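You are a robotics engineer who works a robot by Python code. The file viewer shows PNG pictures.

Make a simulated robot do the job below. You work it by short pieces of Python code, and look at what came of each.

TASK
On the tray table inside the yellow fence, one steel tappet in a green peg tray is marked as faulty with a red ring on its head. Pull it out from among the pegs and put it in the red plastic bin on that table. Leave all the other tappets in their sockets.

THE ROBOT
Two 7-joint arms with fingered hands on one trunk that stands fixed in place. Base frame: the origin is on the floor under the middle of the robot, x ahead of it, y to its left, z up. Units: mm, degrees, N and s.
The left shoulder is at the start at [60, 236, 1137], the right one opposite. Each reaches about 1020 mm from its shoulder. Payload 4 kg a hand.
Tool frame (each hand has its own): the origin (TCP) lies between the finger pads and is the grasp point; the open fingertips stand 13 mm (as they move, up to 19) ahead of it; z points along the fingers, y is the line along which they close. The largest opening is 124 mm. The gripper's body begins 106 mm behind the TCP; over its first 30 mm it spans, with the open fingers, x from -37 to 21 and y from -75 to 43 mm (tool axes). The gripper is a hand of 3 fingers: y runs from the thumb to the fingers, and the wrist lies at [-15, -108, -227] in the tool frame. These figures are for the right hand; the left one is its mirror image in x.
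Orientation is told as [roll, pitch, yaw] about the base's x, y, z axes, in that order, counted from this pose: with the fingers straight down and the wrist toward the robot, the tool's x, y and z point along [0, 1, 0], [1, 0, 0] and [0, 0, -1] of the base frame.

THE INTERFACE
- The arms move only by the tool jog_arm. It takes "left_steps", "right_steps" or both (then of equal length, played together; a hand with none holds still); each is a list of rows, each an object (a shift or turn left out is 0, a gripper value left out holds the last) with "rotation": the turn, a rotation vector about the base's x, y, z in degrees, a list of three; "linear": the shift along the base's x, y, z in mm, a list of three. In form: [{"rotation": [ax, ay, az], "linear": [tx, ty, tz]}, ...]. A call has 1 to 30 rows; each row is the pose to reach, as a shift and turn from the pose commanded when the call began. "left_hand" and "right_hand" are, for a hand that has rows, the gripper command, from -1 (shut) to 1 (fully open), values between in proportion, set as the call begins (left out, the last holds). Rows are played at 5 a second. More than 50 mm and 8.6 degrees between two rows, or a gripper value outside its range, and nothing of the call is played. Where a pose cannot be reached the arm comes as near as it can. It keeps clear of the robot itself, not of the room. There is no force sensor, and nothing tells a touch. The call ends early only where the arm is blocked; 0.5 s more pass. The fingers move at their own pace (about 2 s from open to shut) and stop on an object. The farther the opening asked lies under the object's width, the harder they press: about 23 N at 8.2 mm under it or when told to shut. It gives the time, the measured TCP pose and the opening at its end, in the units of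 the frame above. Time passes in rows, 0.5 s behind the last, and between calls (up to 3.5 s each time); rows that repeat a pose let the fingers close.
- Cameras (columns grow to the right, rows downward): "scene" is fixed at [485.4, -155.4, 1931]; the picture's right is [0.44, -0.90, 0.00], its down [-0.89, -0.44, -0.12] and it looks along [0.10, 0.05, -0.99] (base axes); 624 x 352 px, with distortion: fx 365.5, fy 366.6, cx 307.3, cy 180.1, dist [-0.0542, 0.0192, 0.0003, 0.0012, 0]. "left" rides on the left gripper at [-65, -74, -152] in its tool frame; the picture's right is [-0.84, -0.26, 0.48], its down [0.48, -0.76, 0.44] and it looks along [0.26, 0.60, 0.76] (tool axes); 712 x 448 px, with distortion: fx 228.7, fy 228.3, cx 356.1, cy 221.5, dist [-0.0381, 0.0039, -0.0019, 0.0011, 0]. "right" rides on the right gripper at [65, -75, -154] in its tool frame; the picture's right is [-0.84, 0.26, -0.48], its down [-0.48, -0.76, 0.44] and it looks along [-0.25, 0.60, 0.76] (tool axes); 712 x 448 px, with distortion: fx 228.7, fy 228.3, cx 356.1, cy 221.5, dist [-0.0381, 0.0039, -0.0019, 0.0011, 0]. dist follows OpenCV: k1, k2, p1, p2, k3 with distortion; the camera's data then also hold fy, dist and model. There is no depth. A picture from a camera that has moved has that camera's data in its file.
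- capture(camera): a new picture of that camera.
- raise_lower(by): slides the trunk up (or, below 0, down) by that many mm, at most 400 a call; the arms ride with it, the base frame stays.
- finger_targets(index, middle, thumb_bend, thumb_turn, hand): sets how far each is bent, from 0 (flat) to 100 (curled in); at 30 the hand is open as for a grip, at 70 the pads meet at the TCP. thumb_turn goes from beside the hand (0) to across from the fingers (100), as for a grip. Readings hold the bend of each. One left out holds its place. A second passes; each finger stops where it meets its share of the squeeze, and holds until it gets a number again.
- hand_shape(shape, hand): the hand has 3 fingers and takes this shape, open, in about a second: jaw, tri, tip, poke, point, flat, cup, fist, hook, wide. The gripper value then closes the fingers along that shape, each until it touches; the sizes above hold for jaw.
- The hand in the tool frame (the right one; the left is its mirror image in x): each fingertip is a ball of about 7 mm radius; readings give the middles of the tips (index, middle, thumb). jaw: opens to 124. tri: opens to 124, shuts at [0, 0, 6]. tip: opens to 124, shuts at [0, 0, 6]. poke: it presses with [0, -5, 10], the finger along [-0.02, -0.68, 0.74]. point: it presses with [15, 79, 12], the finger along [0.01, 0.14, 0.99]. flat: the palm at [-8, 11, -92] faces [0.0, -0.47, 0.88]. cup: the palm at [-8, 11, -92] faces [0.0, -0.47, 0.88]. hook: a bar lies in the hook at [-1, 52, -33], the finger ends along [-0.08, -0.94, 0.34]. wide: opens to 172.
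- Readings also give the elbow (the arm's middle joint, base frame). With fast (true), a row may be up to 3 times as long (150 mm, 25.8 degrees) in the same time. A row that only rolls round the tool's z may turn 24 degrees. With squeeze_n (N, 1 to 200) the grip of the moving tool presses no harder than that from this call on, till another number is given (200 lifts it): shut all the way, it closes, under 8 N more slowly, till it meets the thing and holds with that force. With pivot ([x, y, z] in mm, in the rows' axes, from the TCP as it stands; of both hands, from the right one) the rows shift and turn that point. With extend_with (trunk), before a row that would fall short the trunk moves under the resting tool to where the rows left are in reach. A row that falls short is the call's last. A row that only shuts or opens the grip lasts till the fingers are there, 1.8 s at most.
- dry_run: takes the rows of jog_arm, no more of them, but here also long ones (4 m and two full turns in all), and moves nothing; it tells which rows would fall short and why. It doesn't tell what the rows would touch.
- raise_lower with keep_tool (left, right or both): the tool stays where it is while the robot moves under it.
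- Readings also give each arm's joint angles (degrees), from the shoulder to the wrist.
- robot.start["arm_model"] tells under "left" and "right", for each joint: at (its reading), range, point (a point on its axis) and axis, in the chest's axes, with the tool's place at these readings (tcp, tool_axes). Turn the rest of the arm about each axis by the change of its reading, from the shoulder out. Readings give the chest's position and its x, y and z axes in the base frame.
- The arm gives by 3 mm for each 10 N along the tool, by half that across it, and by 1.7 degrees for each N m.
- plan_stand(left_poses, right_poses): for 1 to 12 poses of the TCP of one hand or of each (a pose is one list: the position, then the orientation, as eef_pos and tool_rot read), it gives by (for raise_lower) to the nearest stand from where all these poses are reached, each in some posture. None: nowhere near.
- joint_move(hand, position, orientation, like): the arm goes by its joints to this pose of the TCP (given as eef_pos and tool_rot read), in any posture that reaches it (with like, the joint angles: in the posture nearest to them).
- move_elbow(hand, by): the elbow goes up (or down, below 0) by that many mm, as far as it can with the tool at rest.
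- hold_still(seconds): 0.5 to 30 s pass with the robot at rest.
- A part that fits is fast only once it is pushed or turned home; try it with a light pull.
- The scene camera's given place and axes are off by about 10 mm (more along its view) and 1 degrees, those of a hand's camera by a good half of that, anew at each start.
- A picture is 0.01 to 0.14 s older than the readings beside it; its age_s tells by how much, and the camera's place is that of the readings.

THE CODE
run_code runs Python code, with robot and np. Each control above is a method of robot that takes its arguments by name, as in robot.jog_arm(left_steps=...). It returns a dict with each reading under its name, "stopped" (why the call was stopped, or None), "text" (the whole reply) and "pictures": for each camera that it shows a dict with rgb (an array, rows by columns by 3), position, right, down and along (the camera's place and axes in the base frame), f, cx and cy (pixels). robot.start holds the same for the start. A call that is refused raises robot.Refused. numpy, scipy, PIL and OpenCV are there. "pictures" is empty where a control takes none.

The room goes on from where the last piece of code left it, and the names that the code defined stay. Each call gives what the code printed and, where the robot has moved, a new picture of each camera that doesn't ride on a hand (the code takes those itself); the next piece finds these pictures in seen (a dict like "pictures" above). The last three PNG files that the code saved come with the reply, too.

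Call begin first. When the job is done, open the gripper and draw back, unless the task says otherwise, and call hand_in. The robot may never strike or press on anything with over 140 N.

Request:
begin()

```text
The code runs in /workdir/runs/start0.
t: 0.0
left_eef_pos: [505.5, 127.5, 1338.0]
left_tool_rot: [0.0, 0.1, 0.0]
left_gripper_width: 123.4
left_shape: jaw
left_bend: [30.0, 30.0, 30.0, 98.0]
left_fingertips: [[-7.8, 69.0, 4.8], [8.9, 69.3, 4.3], [0.0, -69.2, 2.8]]
left_joint angles: [-32.0, -0.2, 2.9, 100.4, -39.9, 62.3, 41.7]
left_elbow: [93.0, 353.4, 1517.6]
right_eef_pos: [517.3, -336.2, 1338.5]
right_tool_rot: [0.0, 0.1, 0.0]
right_gripper_width: 123.8
right_shape: jaw
right_bend: [30.0, 30.0, 30.0, 98.0]
right_fingertips: [[7.5, 69.4, 5.5], [-8.5, 68.8, 5.4], [0.9, -68.6, 1.9]]
right_joint angles: [6.5, -8.7, 10.8, 97.8, -21.1, 55.2, 4.5]
right_elbow: [40.8, -360.9, 1517.0]
trunk travel left (down, up): [-500.0, 90.0]
chest position: [0.6, -0.3, 1136.7]
chest axes: [[1.0, 0.0, -0.001], [0.0, 1.0, 0.0003], [0.001, -0.0003, 1.0]]
at 0 s; pictures: scene
```

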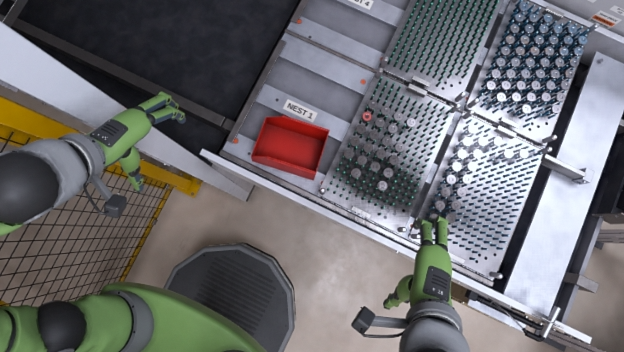

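```python
from PIL import Image
import cv2
print(robot.start.keys())
print(robot.start['arm_model'])
s=robot.start['pictures']['scene']
print({k:v for k,v in s.items() if k!='rgb'})
Image.fromarray(s['rgb']).resize((1872,1056),Image.LANCZOS).save('scene.png')
r=robot.capture(camera='right'); p=r['pictures']['right']
print({k:v for k,v in p.items() if k!='rgb'})
Image.fromarray(p['rgb']).resize((1424,896),Image.LANCZOS).save('r.png')
r=robot.capture(camera='left'); pl=r['pictures']['left']
Image.fromarray(pl['rgb']).resize((1424,896),Image.LANCZOS).save('l.png')
print(r['text'])
```

```text
dict_keys(['stopped', 'text', 't', 'left_eef_pos', 'left_tool_rot', 'left_gripper_width', 'left_shape', 'left_bend', 'left_fingertips', 'left_joint angles', 'left_elbow', 'right_eef_pos', 'right_tool_rot', 'right_gripper_width', 'right_shape', 'right_bend', 'right_fingertips', 'right_joint angles', 'right_elbow', 'trunk travel left (down, up)', 'chest position', 'chest axes', 'pictures', 'arm_model'])
{'left': {'at': [-32.0, -0.21, 2.86, 100.41, -39.94, 62.31, 41.71], 'range': [[-129.0, 129.0], [-84.0, 118.0], [-147.0, 147.0], [2.0, 147.0], [-164.0, 164.0], [-115.0, 115.0], [-172.0, 172.0]], 'point': [[59.0, 176.9, -161.4], [58.9, 235.9, 0.3], [58.4, 277.1, 112.2], [89.5, 352.1, 381.3], [191.1, 291.6, 422.3], [395.1, 142.8, 429.2], [437.3, 142.8, 373.4]], 'axis': [[-0.0009, 0.3432, 0.9393], [0.5302, 0.7966, -0.2905], [0.0041, -0.345, -0.9386], [0.5719, 0.7708, -0.2809], [-0.8076, 0.5891, -0.0276], [0.531, 0.7467, 0.4006], [-0.6025, 0.0003, 0.7981]], 'slides': [False, False, False, False, False, False, False], 'tcp': [502.9, 127.6, 202.6], 'tool_axes': [[0.0, 1.0, -0.0004], [1.0, 0.0, 0.0009], [0.0009, -0.0004, -1.0]]}, 'right': {'at': [6.48, -8.71, 10.82, 97.81, -21.11, 55.24, 4.53],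 'range': [[-129.0, 129.0], [-84.0, 118.0], [-147.0, 147.0], [2.0, 147.0], [-164.0, 164.0], [-115.0, 115.0], [-172.0, 172.0]], 'point': [[59.0, -176.3, -161.3], [58.9, -235.3, 0.4], [40.8, -273.7, 111.9], [37.4, -362.7, 378.5], [155.3, -367.4, 420.3], [407.2, -351.0, 430.0], [449.4, -351.0, 374.1]], 'axis': [[0.0009, 0.3426, -0.9395], [0.1126, 0.9335, 0.3405], [-0.1513, -0.3226, 0.9344], [-0.0738, 0.9463, 0.3148], [0.9972, 0.065, 0.0385], [-0.0631, 0.9969, -0.0479], [0.6026, -0.0002, -0.798]], 'slides': [False, False, False, False, False, False, False], 'tcp': [515.0, -336.0, 203.4], 'tool_axes': [[-0.0001, 1.0, -0.0003], [1.0, 0.0001, 0.001], [0.001, -0.0003, -1.0]]}}
{'position': array([ 485.4, -155.4, 1931. ]), 'right': array([ 0.4381, -0.8989,  0.    ]), 'down': array([-0.8928, -0.4351, -0.1165]), 'along': array([ 0.1047,  0.051 , -0.9932]), 'f': 365.5, 'cx': 307.3, 'cy': 180.1, 'fy': 366.6, 'dist': array([-0.0542,  0.0192,  0.0003,  0.0012,  0.    ]), 'model': 'radial', 'age_s': 0.036}
{'position': array([ 442.5, -269.7, 1492.7]), 'right': array([ 0.2572, -0.8383,  0.4807]), 'down': array([-0.7614, -0.4821, -0.4335]), 'along': array([ 0.5952, -0.2545, -0.7623]), 'f': 228.7, 'cx': 356.1, 'cy': 221.5, 'fy': 228.3, 'dist': array([-0.0381,  0.0039, -0.0019,  0.0011,  0.    ]), 'model': 'radial', 'age_s': 0.032}
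taken
at 0 s; pictures: scene.png, r.png, l.png
```

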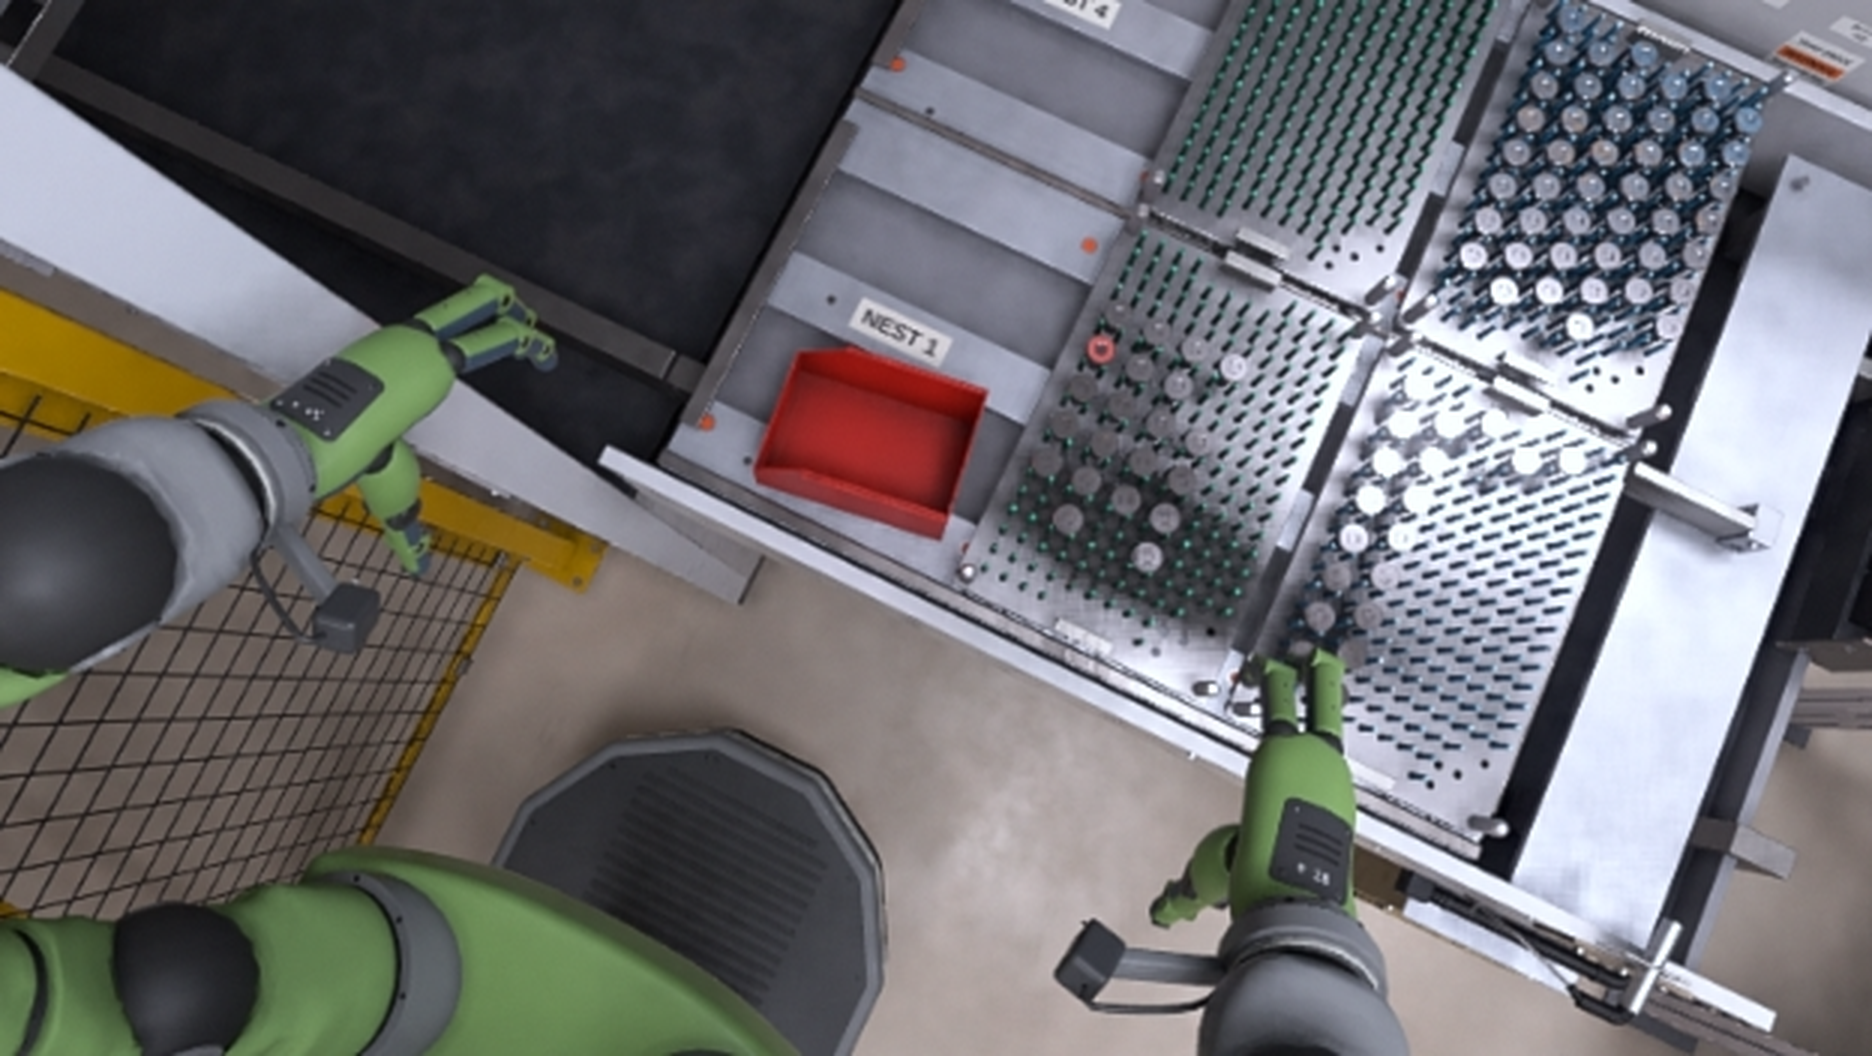

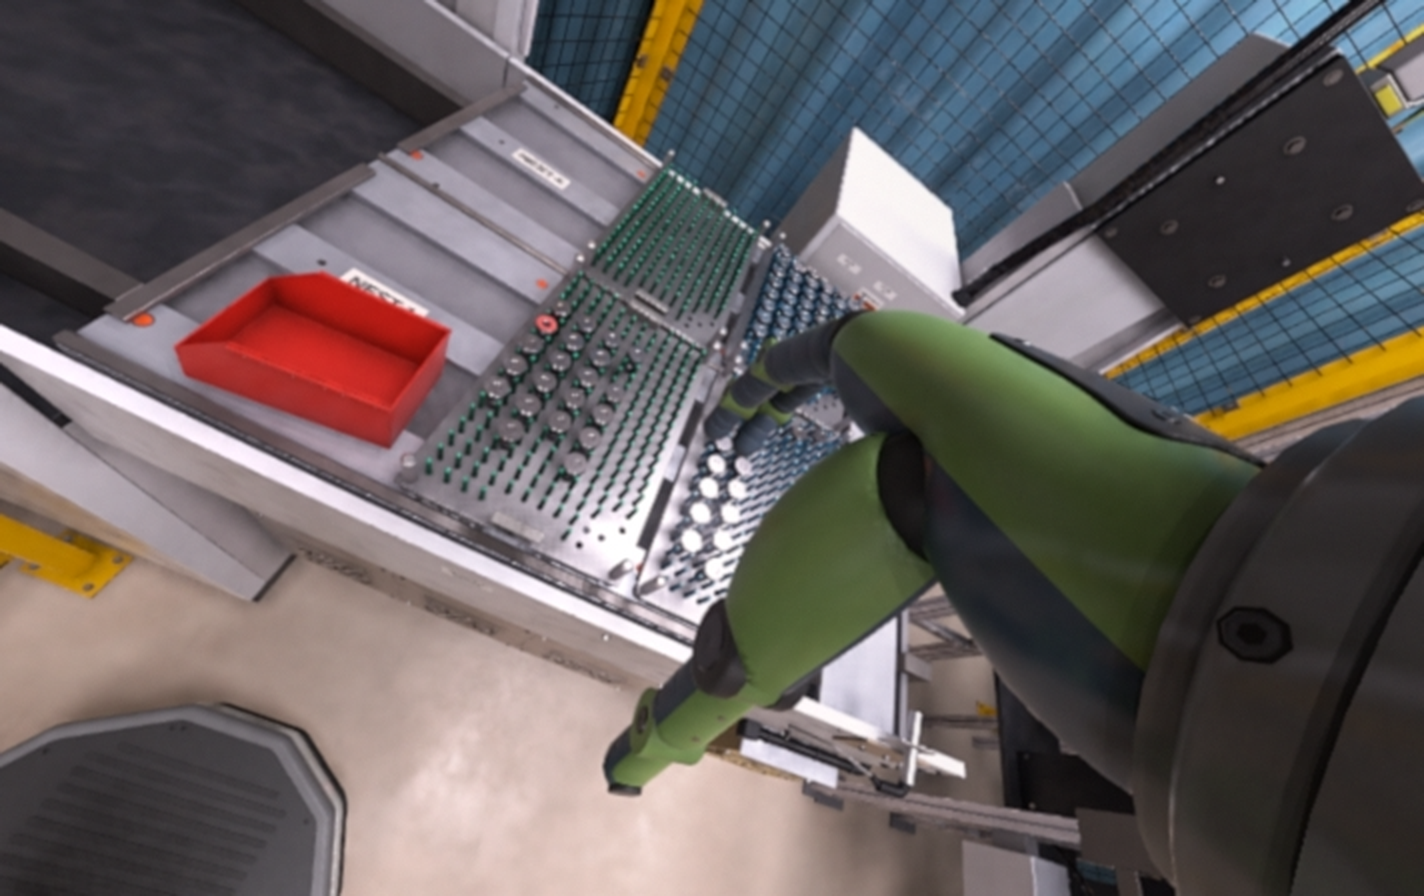

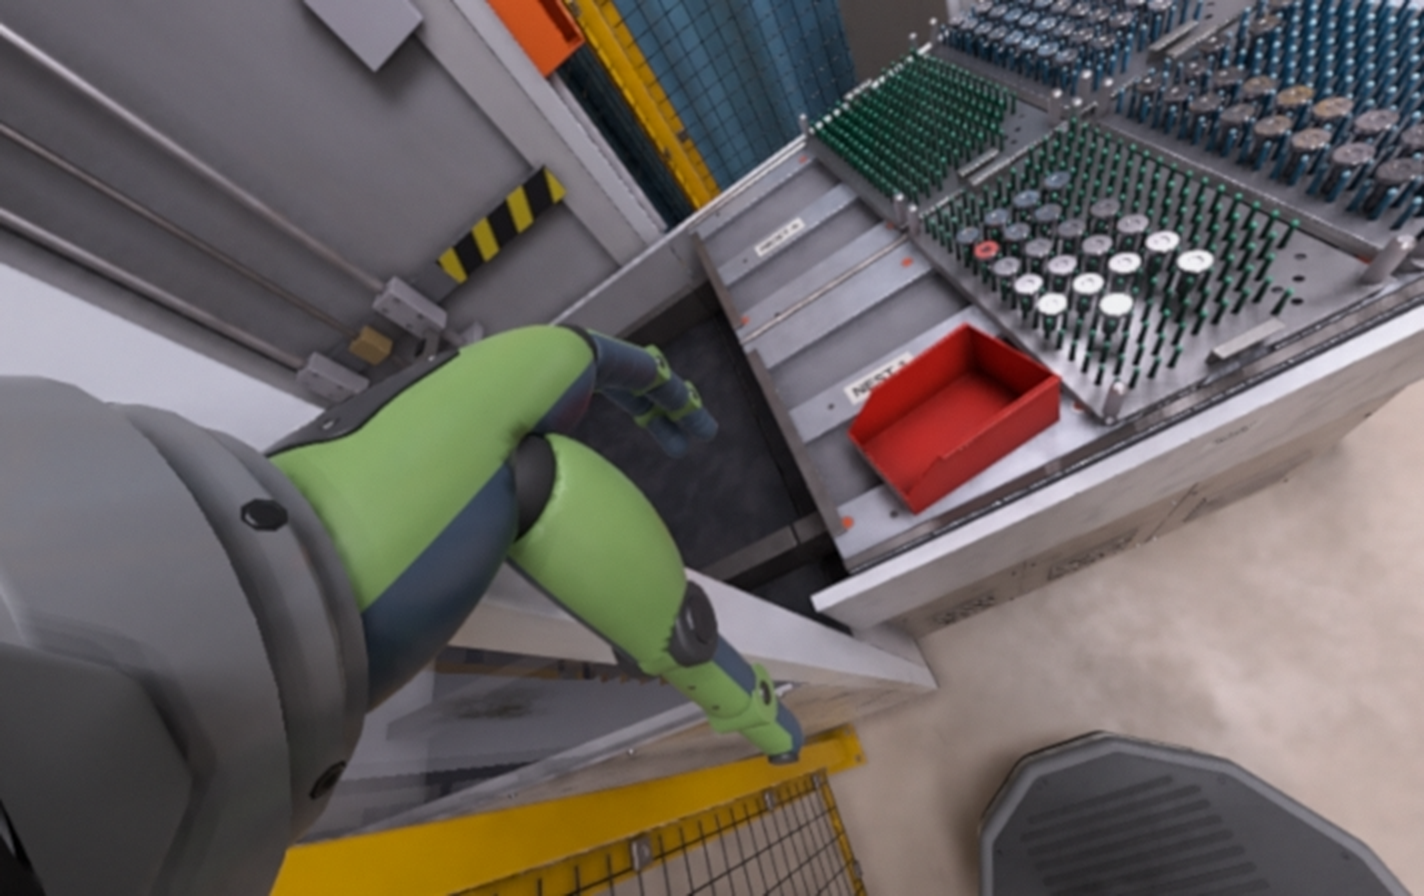

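```python
from scipy.spatial.transform import Rotation as Rot
def K(p): return np.array([[p['f'],0,p['cx']],[0,p['fy'],p['cy']],[0,0,1.]])
def Rm(p): return np.array([p['right'],p['down'],p['along']])
def ray(p,u,v):
    n=cv2.undistortPoints(np.array([[[u,v]]],float),K(p),np.array(p['dist']),).ravel()
    d=Rm(p).T@np.array([n[0],n[1],1.]); return np.array(p['position']),d/np.linalg.norm(d)
def proj(p,X):
    X=np.atleast_2d(np.array(X,float))
    Xc=(Rm(p)@(X-p['position']).T).T
    uv,_=cv2.projectPoints(Xc,np.zeros(3),np.zeros(3),K(p),np.array(p['dist']))
    return uv.reshape(-1,2)
def tri(obs):
    A=np.zeros((3,3));b=np.zeros(3);rs=[]
    for p,u,v in obs:
        o,d=ray(p,u,v);M=np.eye(3)-np.outer(d,d);A+=M;b+=M@o;rs.append((o,M))
    X=np.linalg.solve(A,b)
    return X.round(1),[round(float(np.linalg.norm(M@(X-o))),1) for o,M in rs]
def onz(p,u,v,z):
    o,d=ray(p,u,v);return (o+d*(z-o[2])/d[2])
def up(x,k): return (x+0.5)/k-0.5
S0,R0,L0=s,p,pl
print('ring',tri([(S0,up(1101,3),up(349,3)),(R0,up(546,2),up(324,2)),(L0,up(987,2),up(250,2))]))
for n,a,b,c in [('bin far right',(988,392),(450,330),(965,324)),('near right',(946,516),(390,409),(1060,377)),('near left',(755,468),(177,349),(907,500)),('far left',(797,352),(270,279),(849,432)),('dot',(707,423),(143,320),(847,523)),('dot2',(1089,245),(542,284),(907,263))]:
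    print(n,tri([(S0,up(a[0],3),up(a[1],3)),(R0,up(b[0],2),up(b[1],2)),(L0,up(c[0],2),up(c[1],2))]))
def crop(p,u,v,w,h,k,name):
    im=Image.fromarray(p['rgb']).crop((int(u-w/2),int(v-h/2),int(u+w/2),int(v+h/2)))
    im=im.resize((im.width*k,im.height*k),Image.BICUBIC); im.save(name); return (int(u-w/2),int(v-h/2))
crop(S0,375,135,130,130,8,'a.png');crop(R0,280,185,150,130,8,'b.png');crop(L0,530,135,170,130,8,'c.png')
```

```text
ring (array([ 791.6, -171.1, 1074.4]), [12.7, 9.2, 11.5])
bin far right (array([ 721.1, -103.6, 1073.8]), [14.3, 9.3, 11.9])
near right (array([ 613.3, -119.5, 1089.6]), [13.6, 7.1, 10.7])
near left (array([ 585.7,   36.7, 1065.1]), [15.0, 8.5, 10.6])
far left (array([ 687. ,   50.5, 1053.9]), [13.6, 10.1, 9.5])
dot (array([ 605.9,   97.8, 1030. ]), [15.2, 10.0, 9.9])
dot2 (array([ 888.6, -124.3, 1024. ]), [12.5, 10.9, 11.6])
at 0 s; pictures: a.png, b.png, c.png
```

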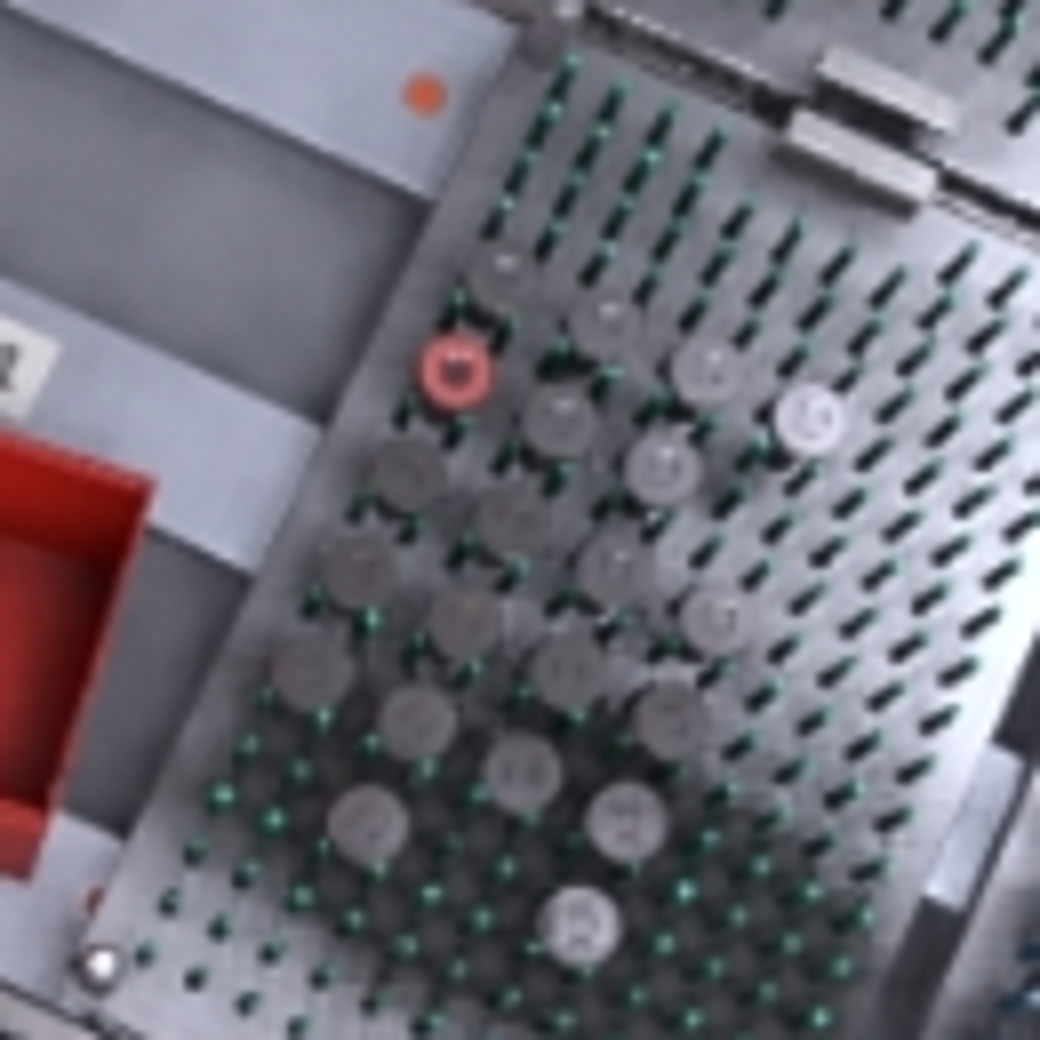

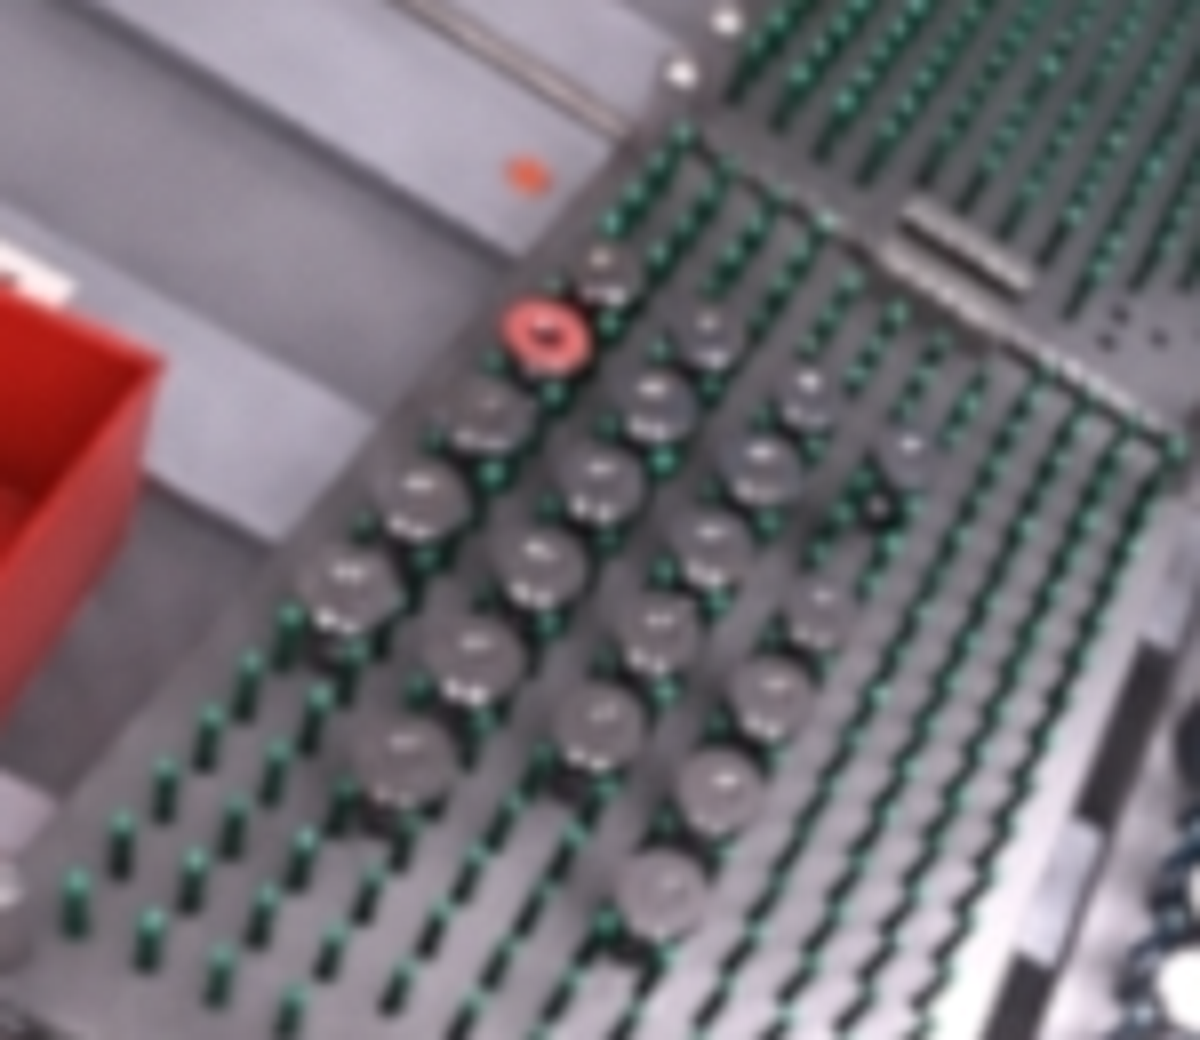

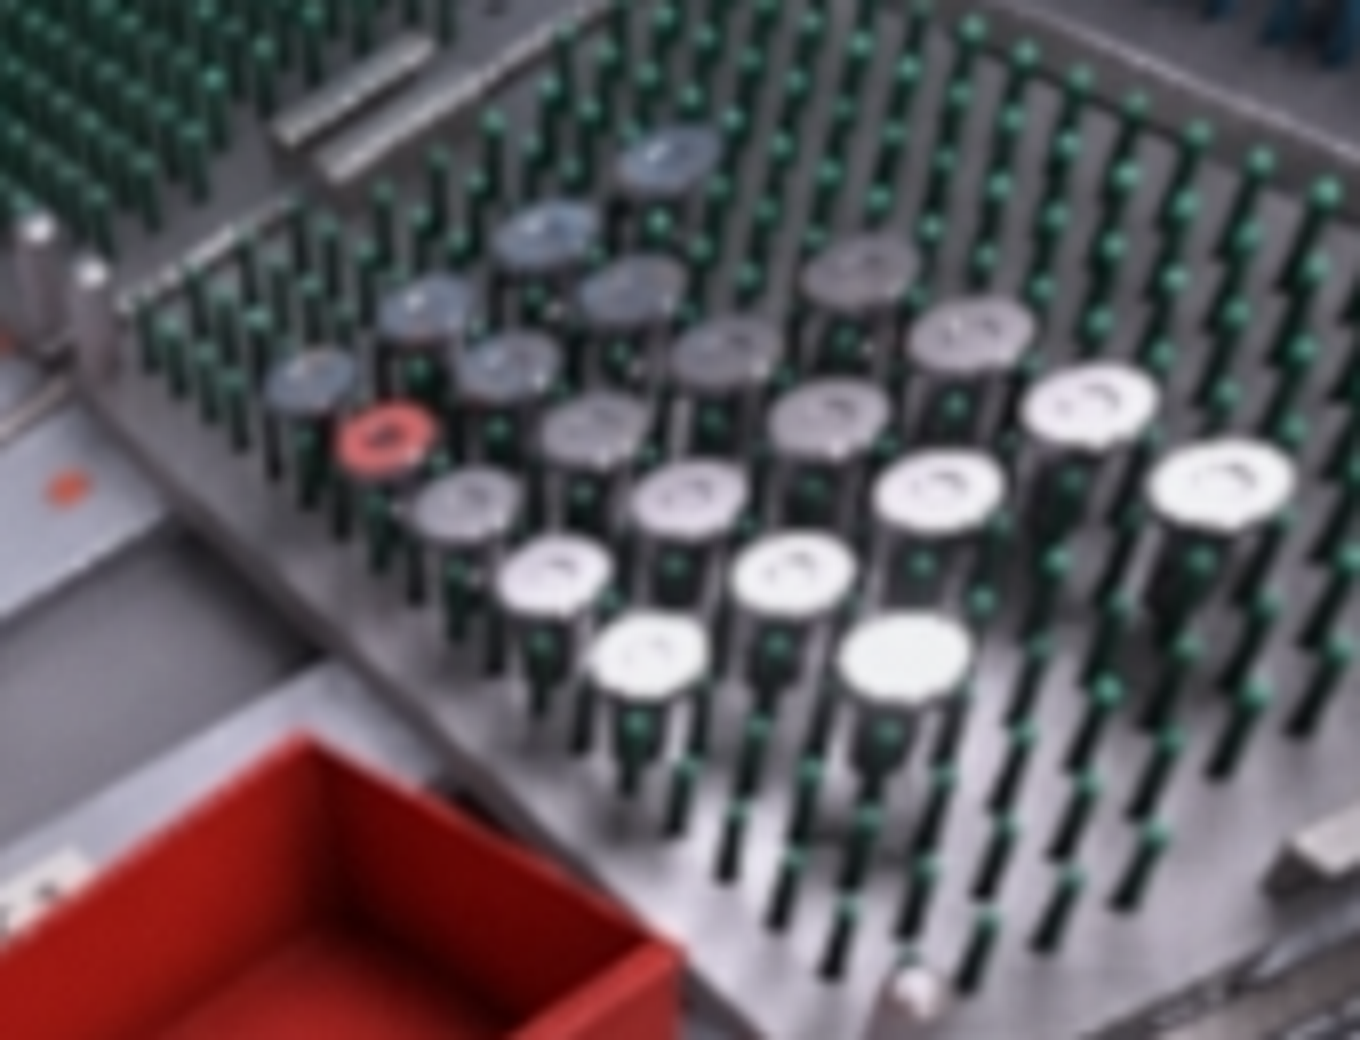

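```python
R_HOME=np.array([[0,1,0],[1,0,0],[0,0,-1.]]).T
def toolR(rot): return Rot.from_euler('xyz',rot,degrees=True).as_matrix()@R_HOME
state={'right':(np.array(robot.start['right_eef_pos'],float),np.array([0,0.1,0.])),'left':(np.array(robot.start['left_eef_pos'],float),np.array([0,0.1,0.]))}
last=robot.start
def rows_to(hand,pos,rot,step=35,astep=6):
    p0,r0=state[hand]
    d=np.array(pos,float)-p0
    rv=Rot.from_matrix(toolR(rot)@toolR(r0).T).as_rotvec(degrees=True)
    n=int(max(1,np.ceil(np.linalg.norm(d)/step),np.ceil(np.linalg.norm(rv)/astep)))
    return [{'linear':list(map(float,d*i/n)),'rotation':list(map(float,rv*i/n))} for i in range(1,n+1)]
def show(r,hand):
    print(hand,'t',r['t'],'pos',r[hand+'_eef_pos'],'rot',r[hand+'_tool_rot'],'w',r[hand+'_gripper_width'],'stopped',r['stopped'])
def move(hand,pos,rot=None,step=35,astep=6,grip=None,extra=1,**kw):
    global last
    if rot is None: rot=state[hand][1]
    rows=rows_to(hand,pos,rot,step,astep); rows+= [rows[-1]]*extra
    assert len(rows)<=30
    a={hand+'_steps':rows}
    if grip is not None: a[hand+'_hand']=grip
    r=robot.jog_arm(**a,**kw); last=r
    show(r,hand)
    err=np.linalg.norm(np.array(r[hand+'_eef_pos'])-pos)
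    if r['stopped'] or err>5:
        print(r['text']); state[hand]=(np.array(r[hand+'_eef_pos'],float),np.array(r[hand+'_tool_rot'],float))
        raise RuntimeError('move short')
    state[hand]=(np.array(pos,float),np.array(rot,float))
    return r
def dry(hand,pos,rot):
    r=robot.dry_run(**{hand+'_steps':rows_to(hand,pos,rot)}); print(r['text'])
shots=[]
def snap(cam,name=None,k=2):
    r=robot.capture(camera=cam); p=r['pictures'][cam]
    if cam!='scene':
        p['tcp']=np.array(last[cam+'_eef_pos']); p['rot']=np.array(last[cam+'_tool_rot']); p['tips']=np.array(last[cam+'_fingertips'])
    p['cam']=cam
    shots.append(p)
    if name: Image.fromarray(p['rgb']).resize((p['rgb'].shape[1]*k,p['rgb'].shape[0]*k),Image.LANCZOS).save(name)
    return p
dry('right',[720,-230,1230],[0,0,0])
move('right',[720,-230,1230],[0,0,0])
P1=snap('right','a.png')
print(last['text'])
```

```text
every row is in reach
right fingertips at the last pose, as now bent (base frame): [[788.0, -222.0, 1226.0], [788.0, -239.0, 1226.0], [650.0, -230.0, 1229.0]]
right t 3.0 pos [718.3, -230.2, 1231.1] rot [0.0, 0.1, 0.0] w 123.9 stopped None
t: 3.0
left_eef_pos: [505.6, 127.8, 1338.2]
left_tool_rot: [0.0, 0.1, 0.0]
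left_gripper_width: 123.4
left_shape: jaw
left_bend: [30.0, 30.0, 30.0, 98.0]
left_fingertips: [[-7.8, 69.0, 4.8], [8.9, 69.3, 4.3], [0.0, -69.2, 2.8]]
left_joint angles: [-32.0, -0.3, 2.9, 100.4, -39.9, 62.5, 41.7]
left_elbow: [90.9, 352.3, 1519.3]
right_eef_pos: [718.3, -230.2, 1231.1]
right_tool_rot: [0.0, 0.1, 0.0]
right_gripper_width: 123.9
right_shape: jaw
right_bend: [30.0, 30.0, 30.0, 98.0]
right_fingertips: [[7.5, 69.4, 5.5], [-8.5, 68.8, 5.4], [0.9, -68.6, 1.9]]
right_joint angles: [-1.3, 22.7, 12.9, 81.0, -39.1, 47.7, 24.3]
right_elbow: [248.7, -342.8, 1475.0]
right joints allow a turn about the tool's z of: [110.0, -100.0]
trunk travel left (down, up): [-500.0, 90.0]
chest position: [2.0, 0.3, 1138.0]
chest axes: [[1.0, 0.0, -0.0017], [0.0, 1.0, 0.0001], [0.0017, -0.0001, 1.0]]
at 3 s; pictures: scene, a.png
```

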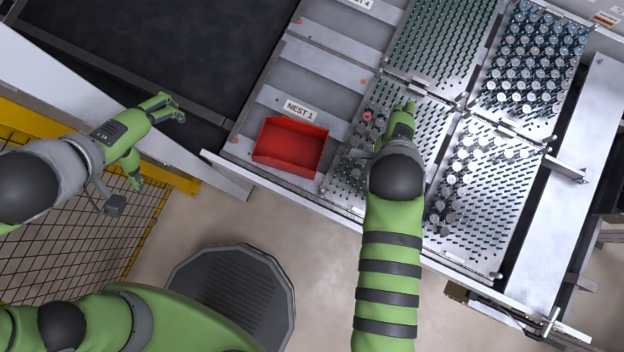

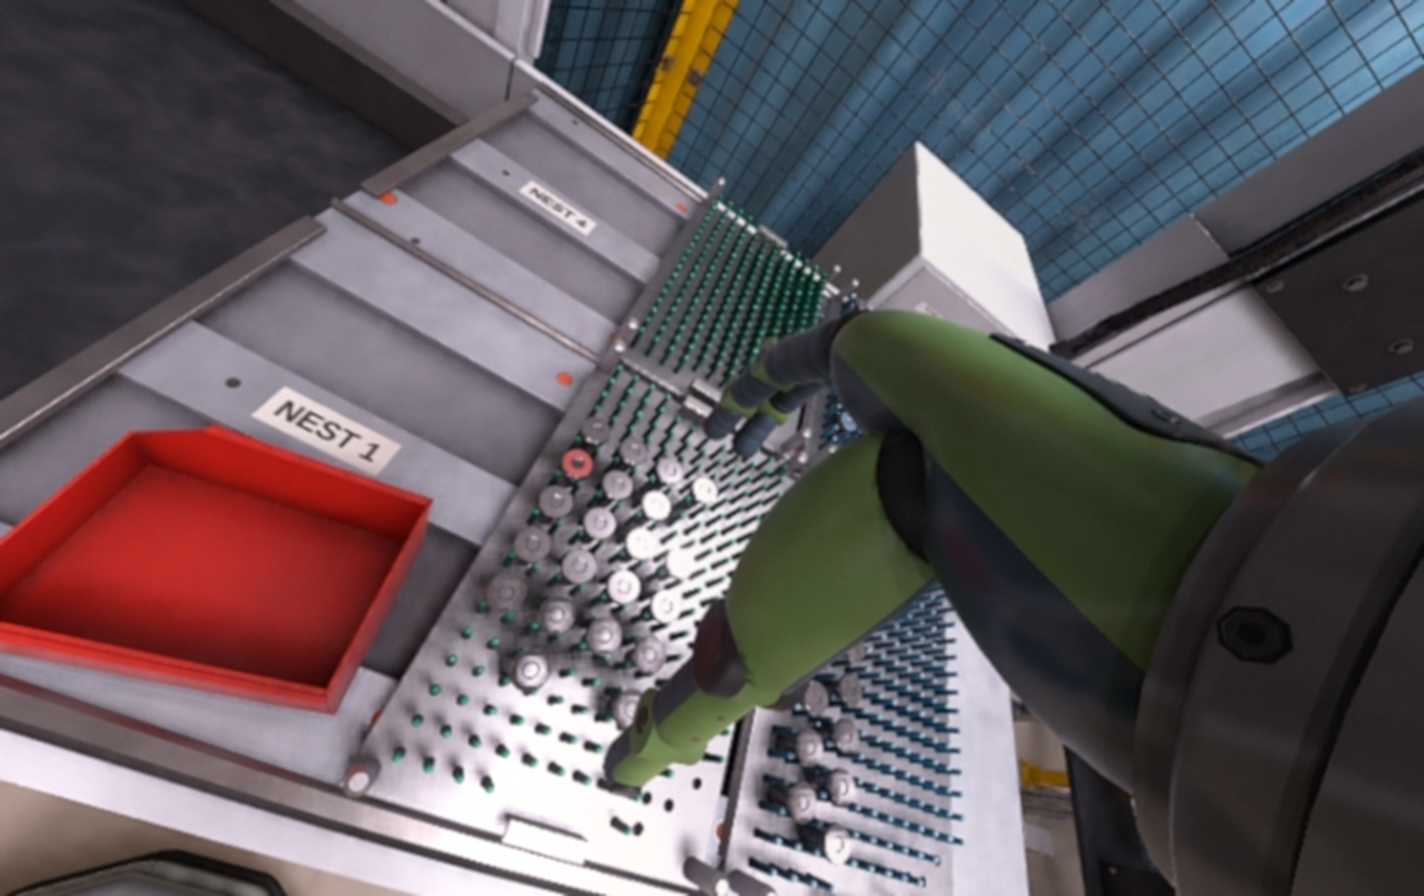

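```python
last=robot.hand_shape(shape='tip',hand='right')
print(last['right_fingertips'],last['right_bend'],last['right_gripper_width'])
P2=snap('right','a.png')
for g in [-0.3,-0.5,-0.62,-1]:
    move('right',state['right'][0],grip=g,extra=6)
    print(g,last['right_fingertips'],last['right_bend'])
    if g==-0.5: P3=snap('right','b.png')
P4=snap('right','c.png')
```

```text
[[0.1, 68.8, 4.9], [-9.0, -8.4, -53.3], [0.9, -68.6, 1.9]] [30.0, 91.0, 30.0, 98.0] 123.6
right t 7.0 pos [718.2, -230.2, 1231.1] rot [0.0, 0.1, 0.0] w 45.3 stopped None
-0.3 [[-0.2, 29.5, 4.9], [-9.3, -7.0, -57.5], [1.1, -30.8, 7.9]] [56.0, 93.0, 55.0, 100.0]
right t 9.4 pos [718.2, -230.2, 1231.1] rot [0.0, 0.1, 0.0] w 34.0 stopped None
-0.5 [[0.0, 21.9, 5.1], [-9.0, -7.4, -58.2], [1.1, -24.9, 8.3]] [60.0, 93.0, 58.0, 100.0]
right t 11.7 pos [718.2, -230.2, 1231.1] rot [0.0, 0.1, 0.0] w 24.5 stopped None
-0.62 [[-0.1, 18.9, 5.0], [-9.3, -6.7, -59.0], [1.4, -21.4, 7.8]] [62.0, 93.0, 62.0, 100.0]
right t 14.7 pos [718.2, -230.2, 1231.1] rot [0.0, 0.1, 0.0] w 0.2 stopped None
-1 [[0.4, 4.3, 5.7], [-8.9, -7.3, -62.9], [2.2, -4.7, 6.9]] [71.0, 95.0, 72.0, 100.0]
at 15 s; pictures: scene, a.png, b.png, c.png
```

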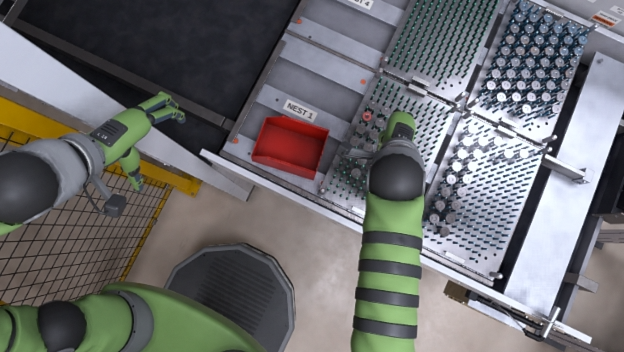

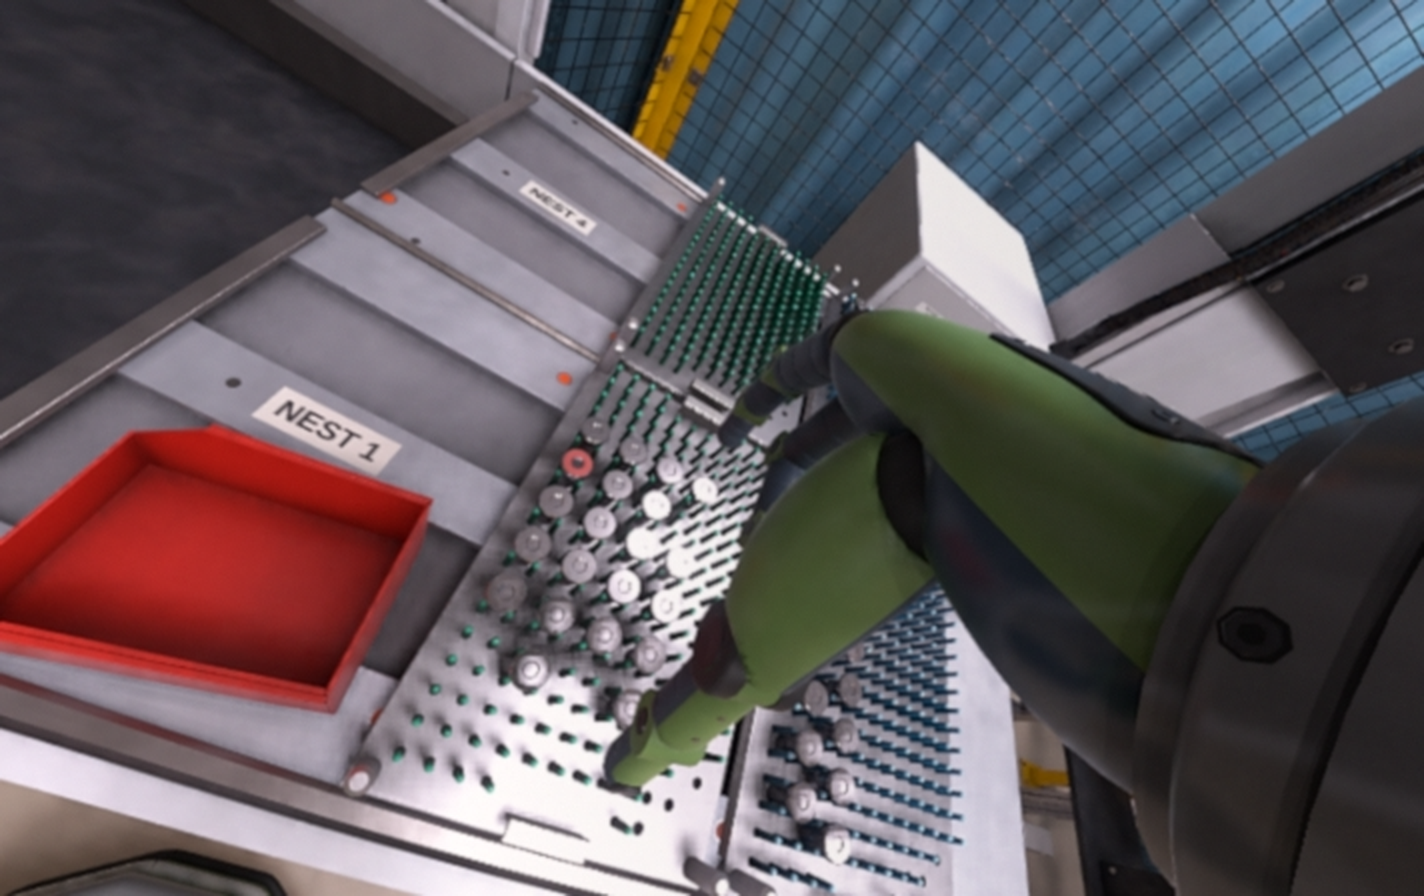

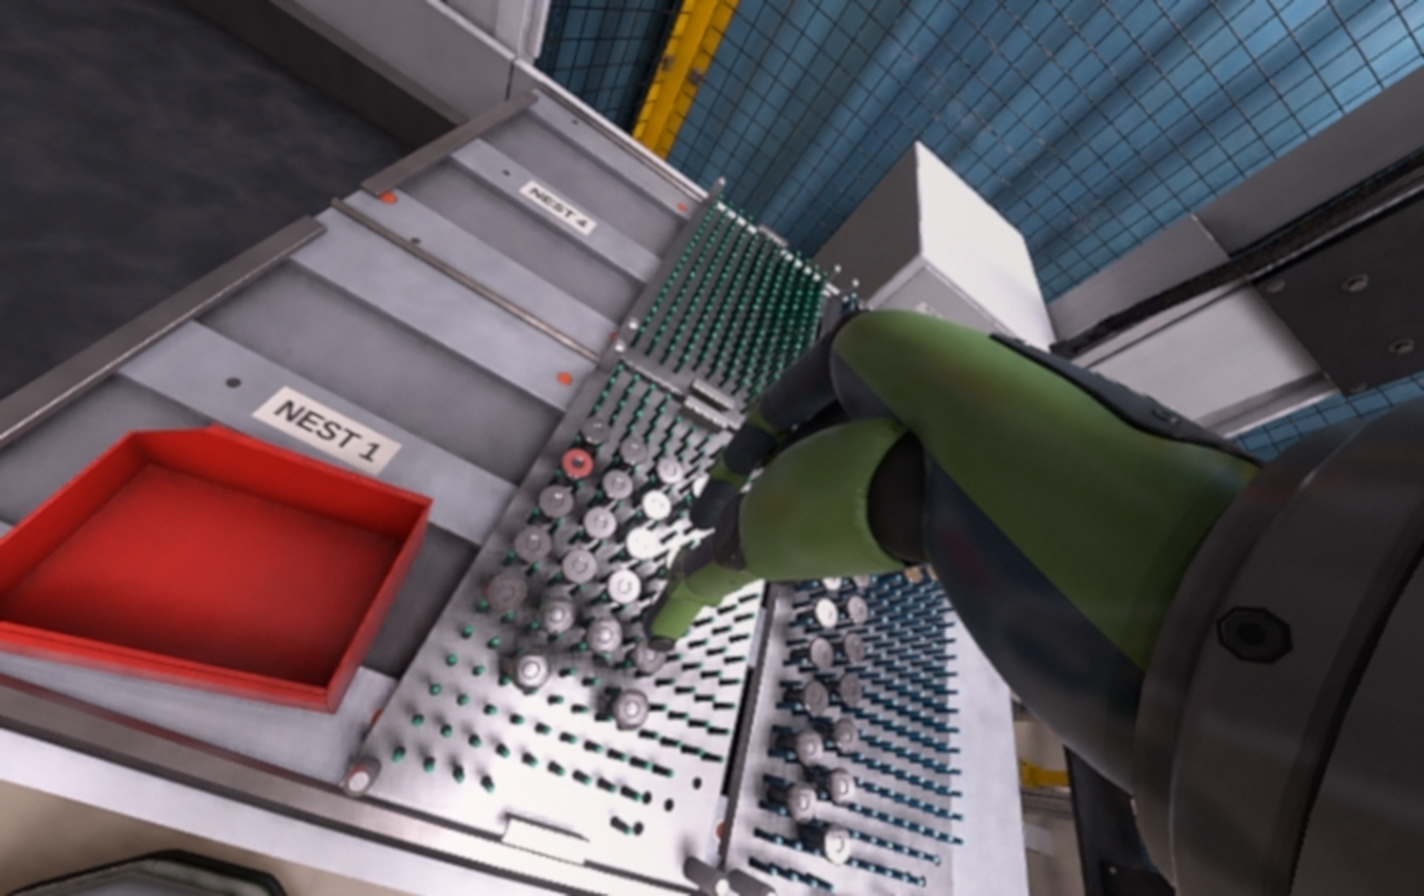

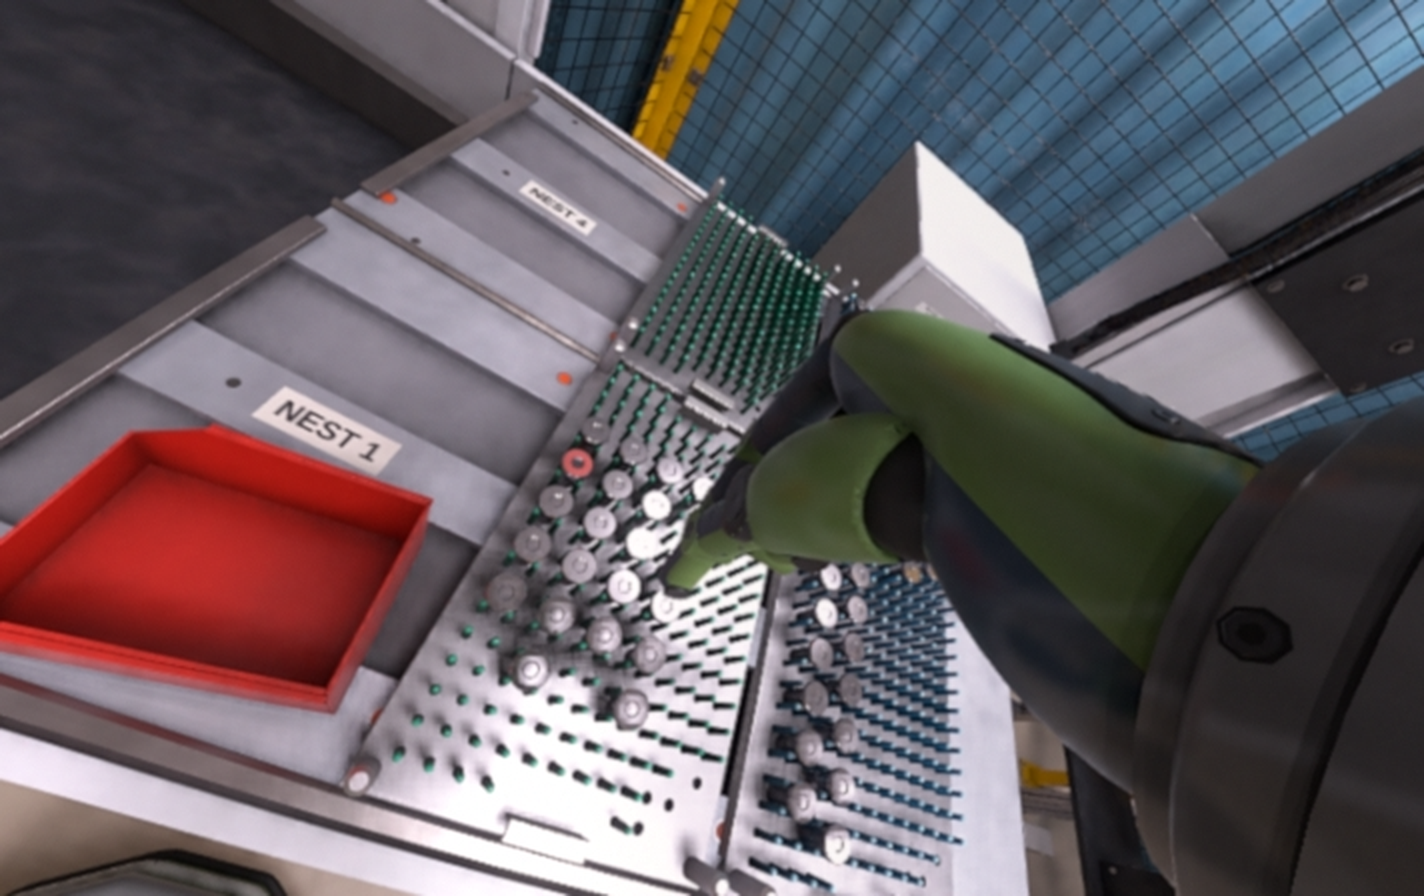

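```python
views=[]
for i,(pos,rot) in enumerate([([760,-240,1170],[0,0,0]),([760,-200,1170],[0,0,-45]),([830,-190,1170],[0,0,45])]):
    dry('right',pos,rot)
    move('right',pos,rot,grip=-0.5,extra=2)
    views.append(snap('right','abc'[i]+'.png'))
```

```text
every row is in reach
right fingertips at the last pose, as now bent (base frame): [[763.0, -240.0, 1166.0], [752.0, -249.0, 1234.0], [754.0, -238.0, 1164.0]]
right t 15.9 pos [757.7, -240.5, 1170.8] rot [0.0, 0.1, 0.0] w 29.8 stopped None
every row is in reach
right fingertips at the last pose, as now bent (base frame): [[775.0, -216.0, 1166.0], [746.0, -200.0, 1230.0], [744.0, -184.0, 1163.0]]
right t 18.1 pos [760.1, -200.1, 1170.0] rot [0.1, -0.4, -45.2] w 29.8 stopped None
every row is in reach
right fingertips at the last pose, as now bent (base frame): [[845.0, -174.0, 1166.0], [829.0, -203.0, 1230.0], [813.0, -205.0, 1163.0]]
right t 21.9 pos [828.6, -189.8, 1171.2] rot [0.1, 0.0, 45.1] w 30.1 stopped None
at 22 s; pictures: scene, a.png, b.png, c.png
```

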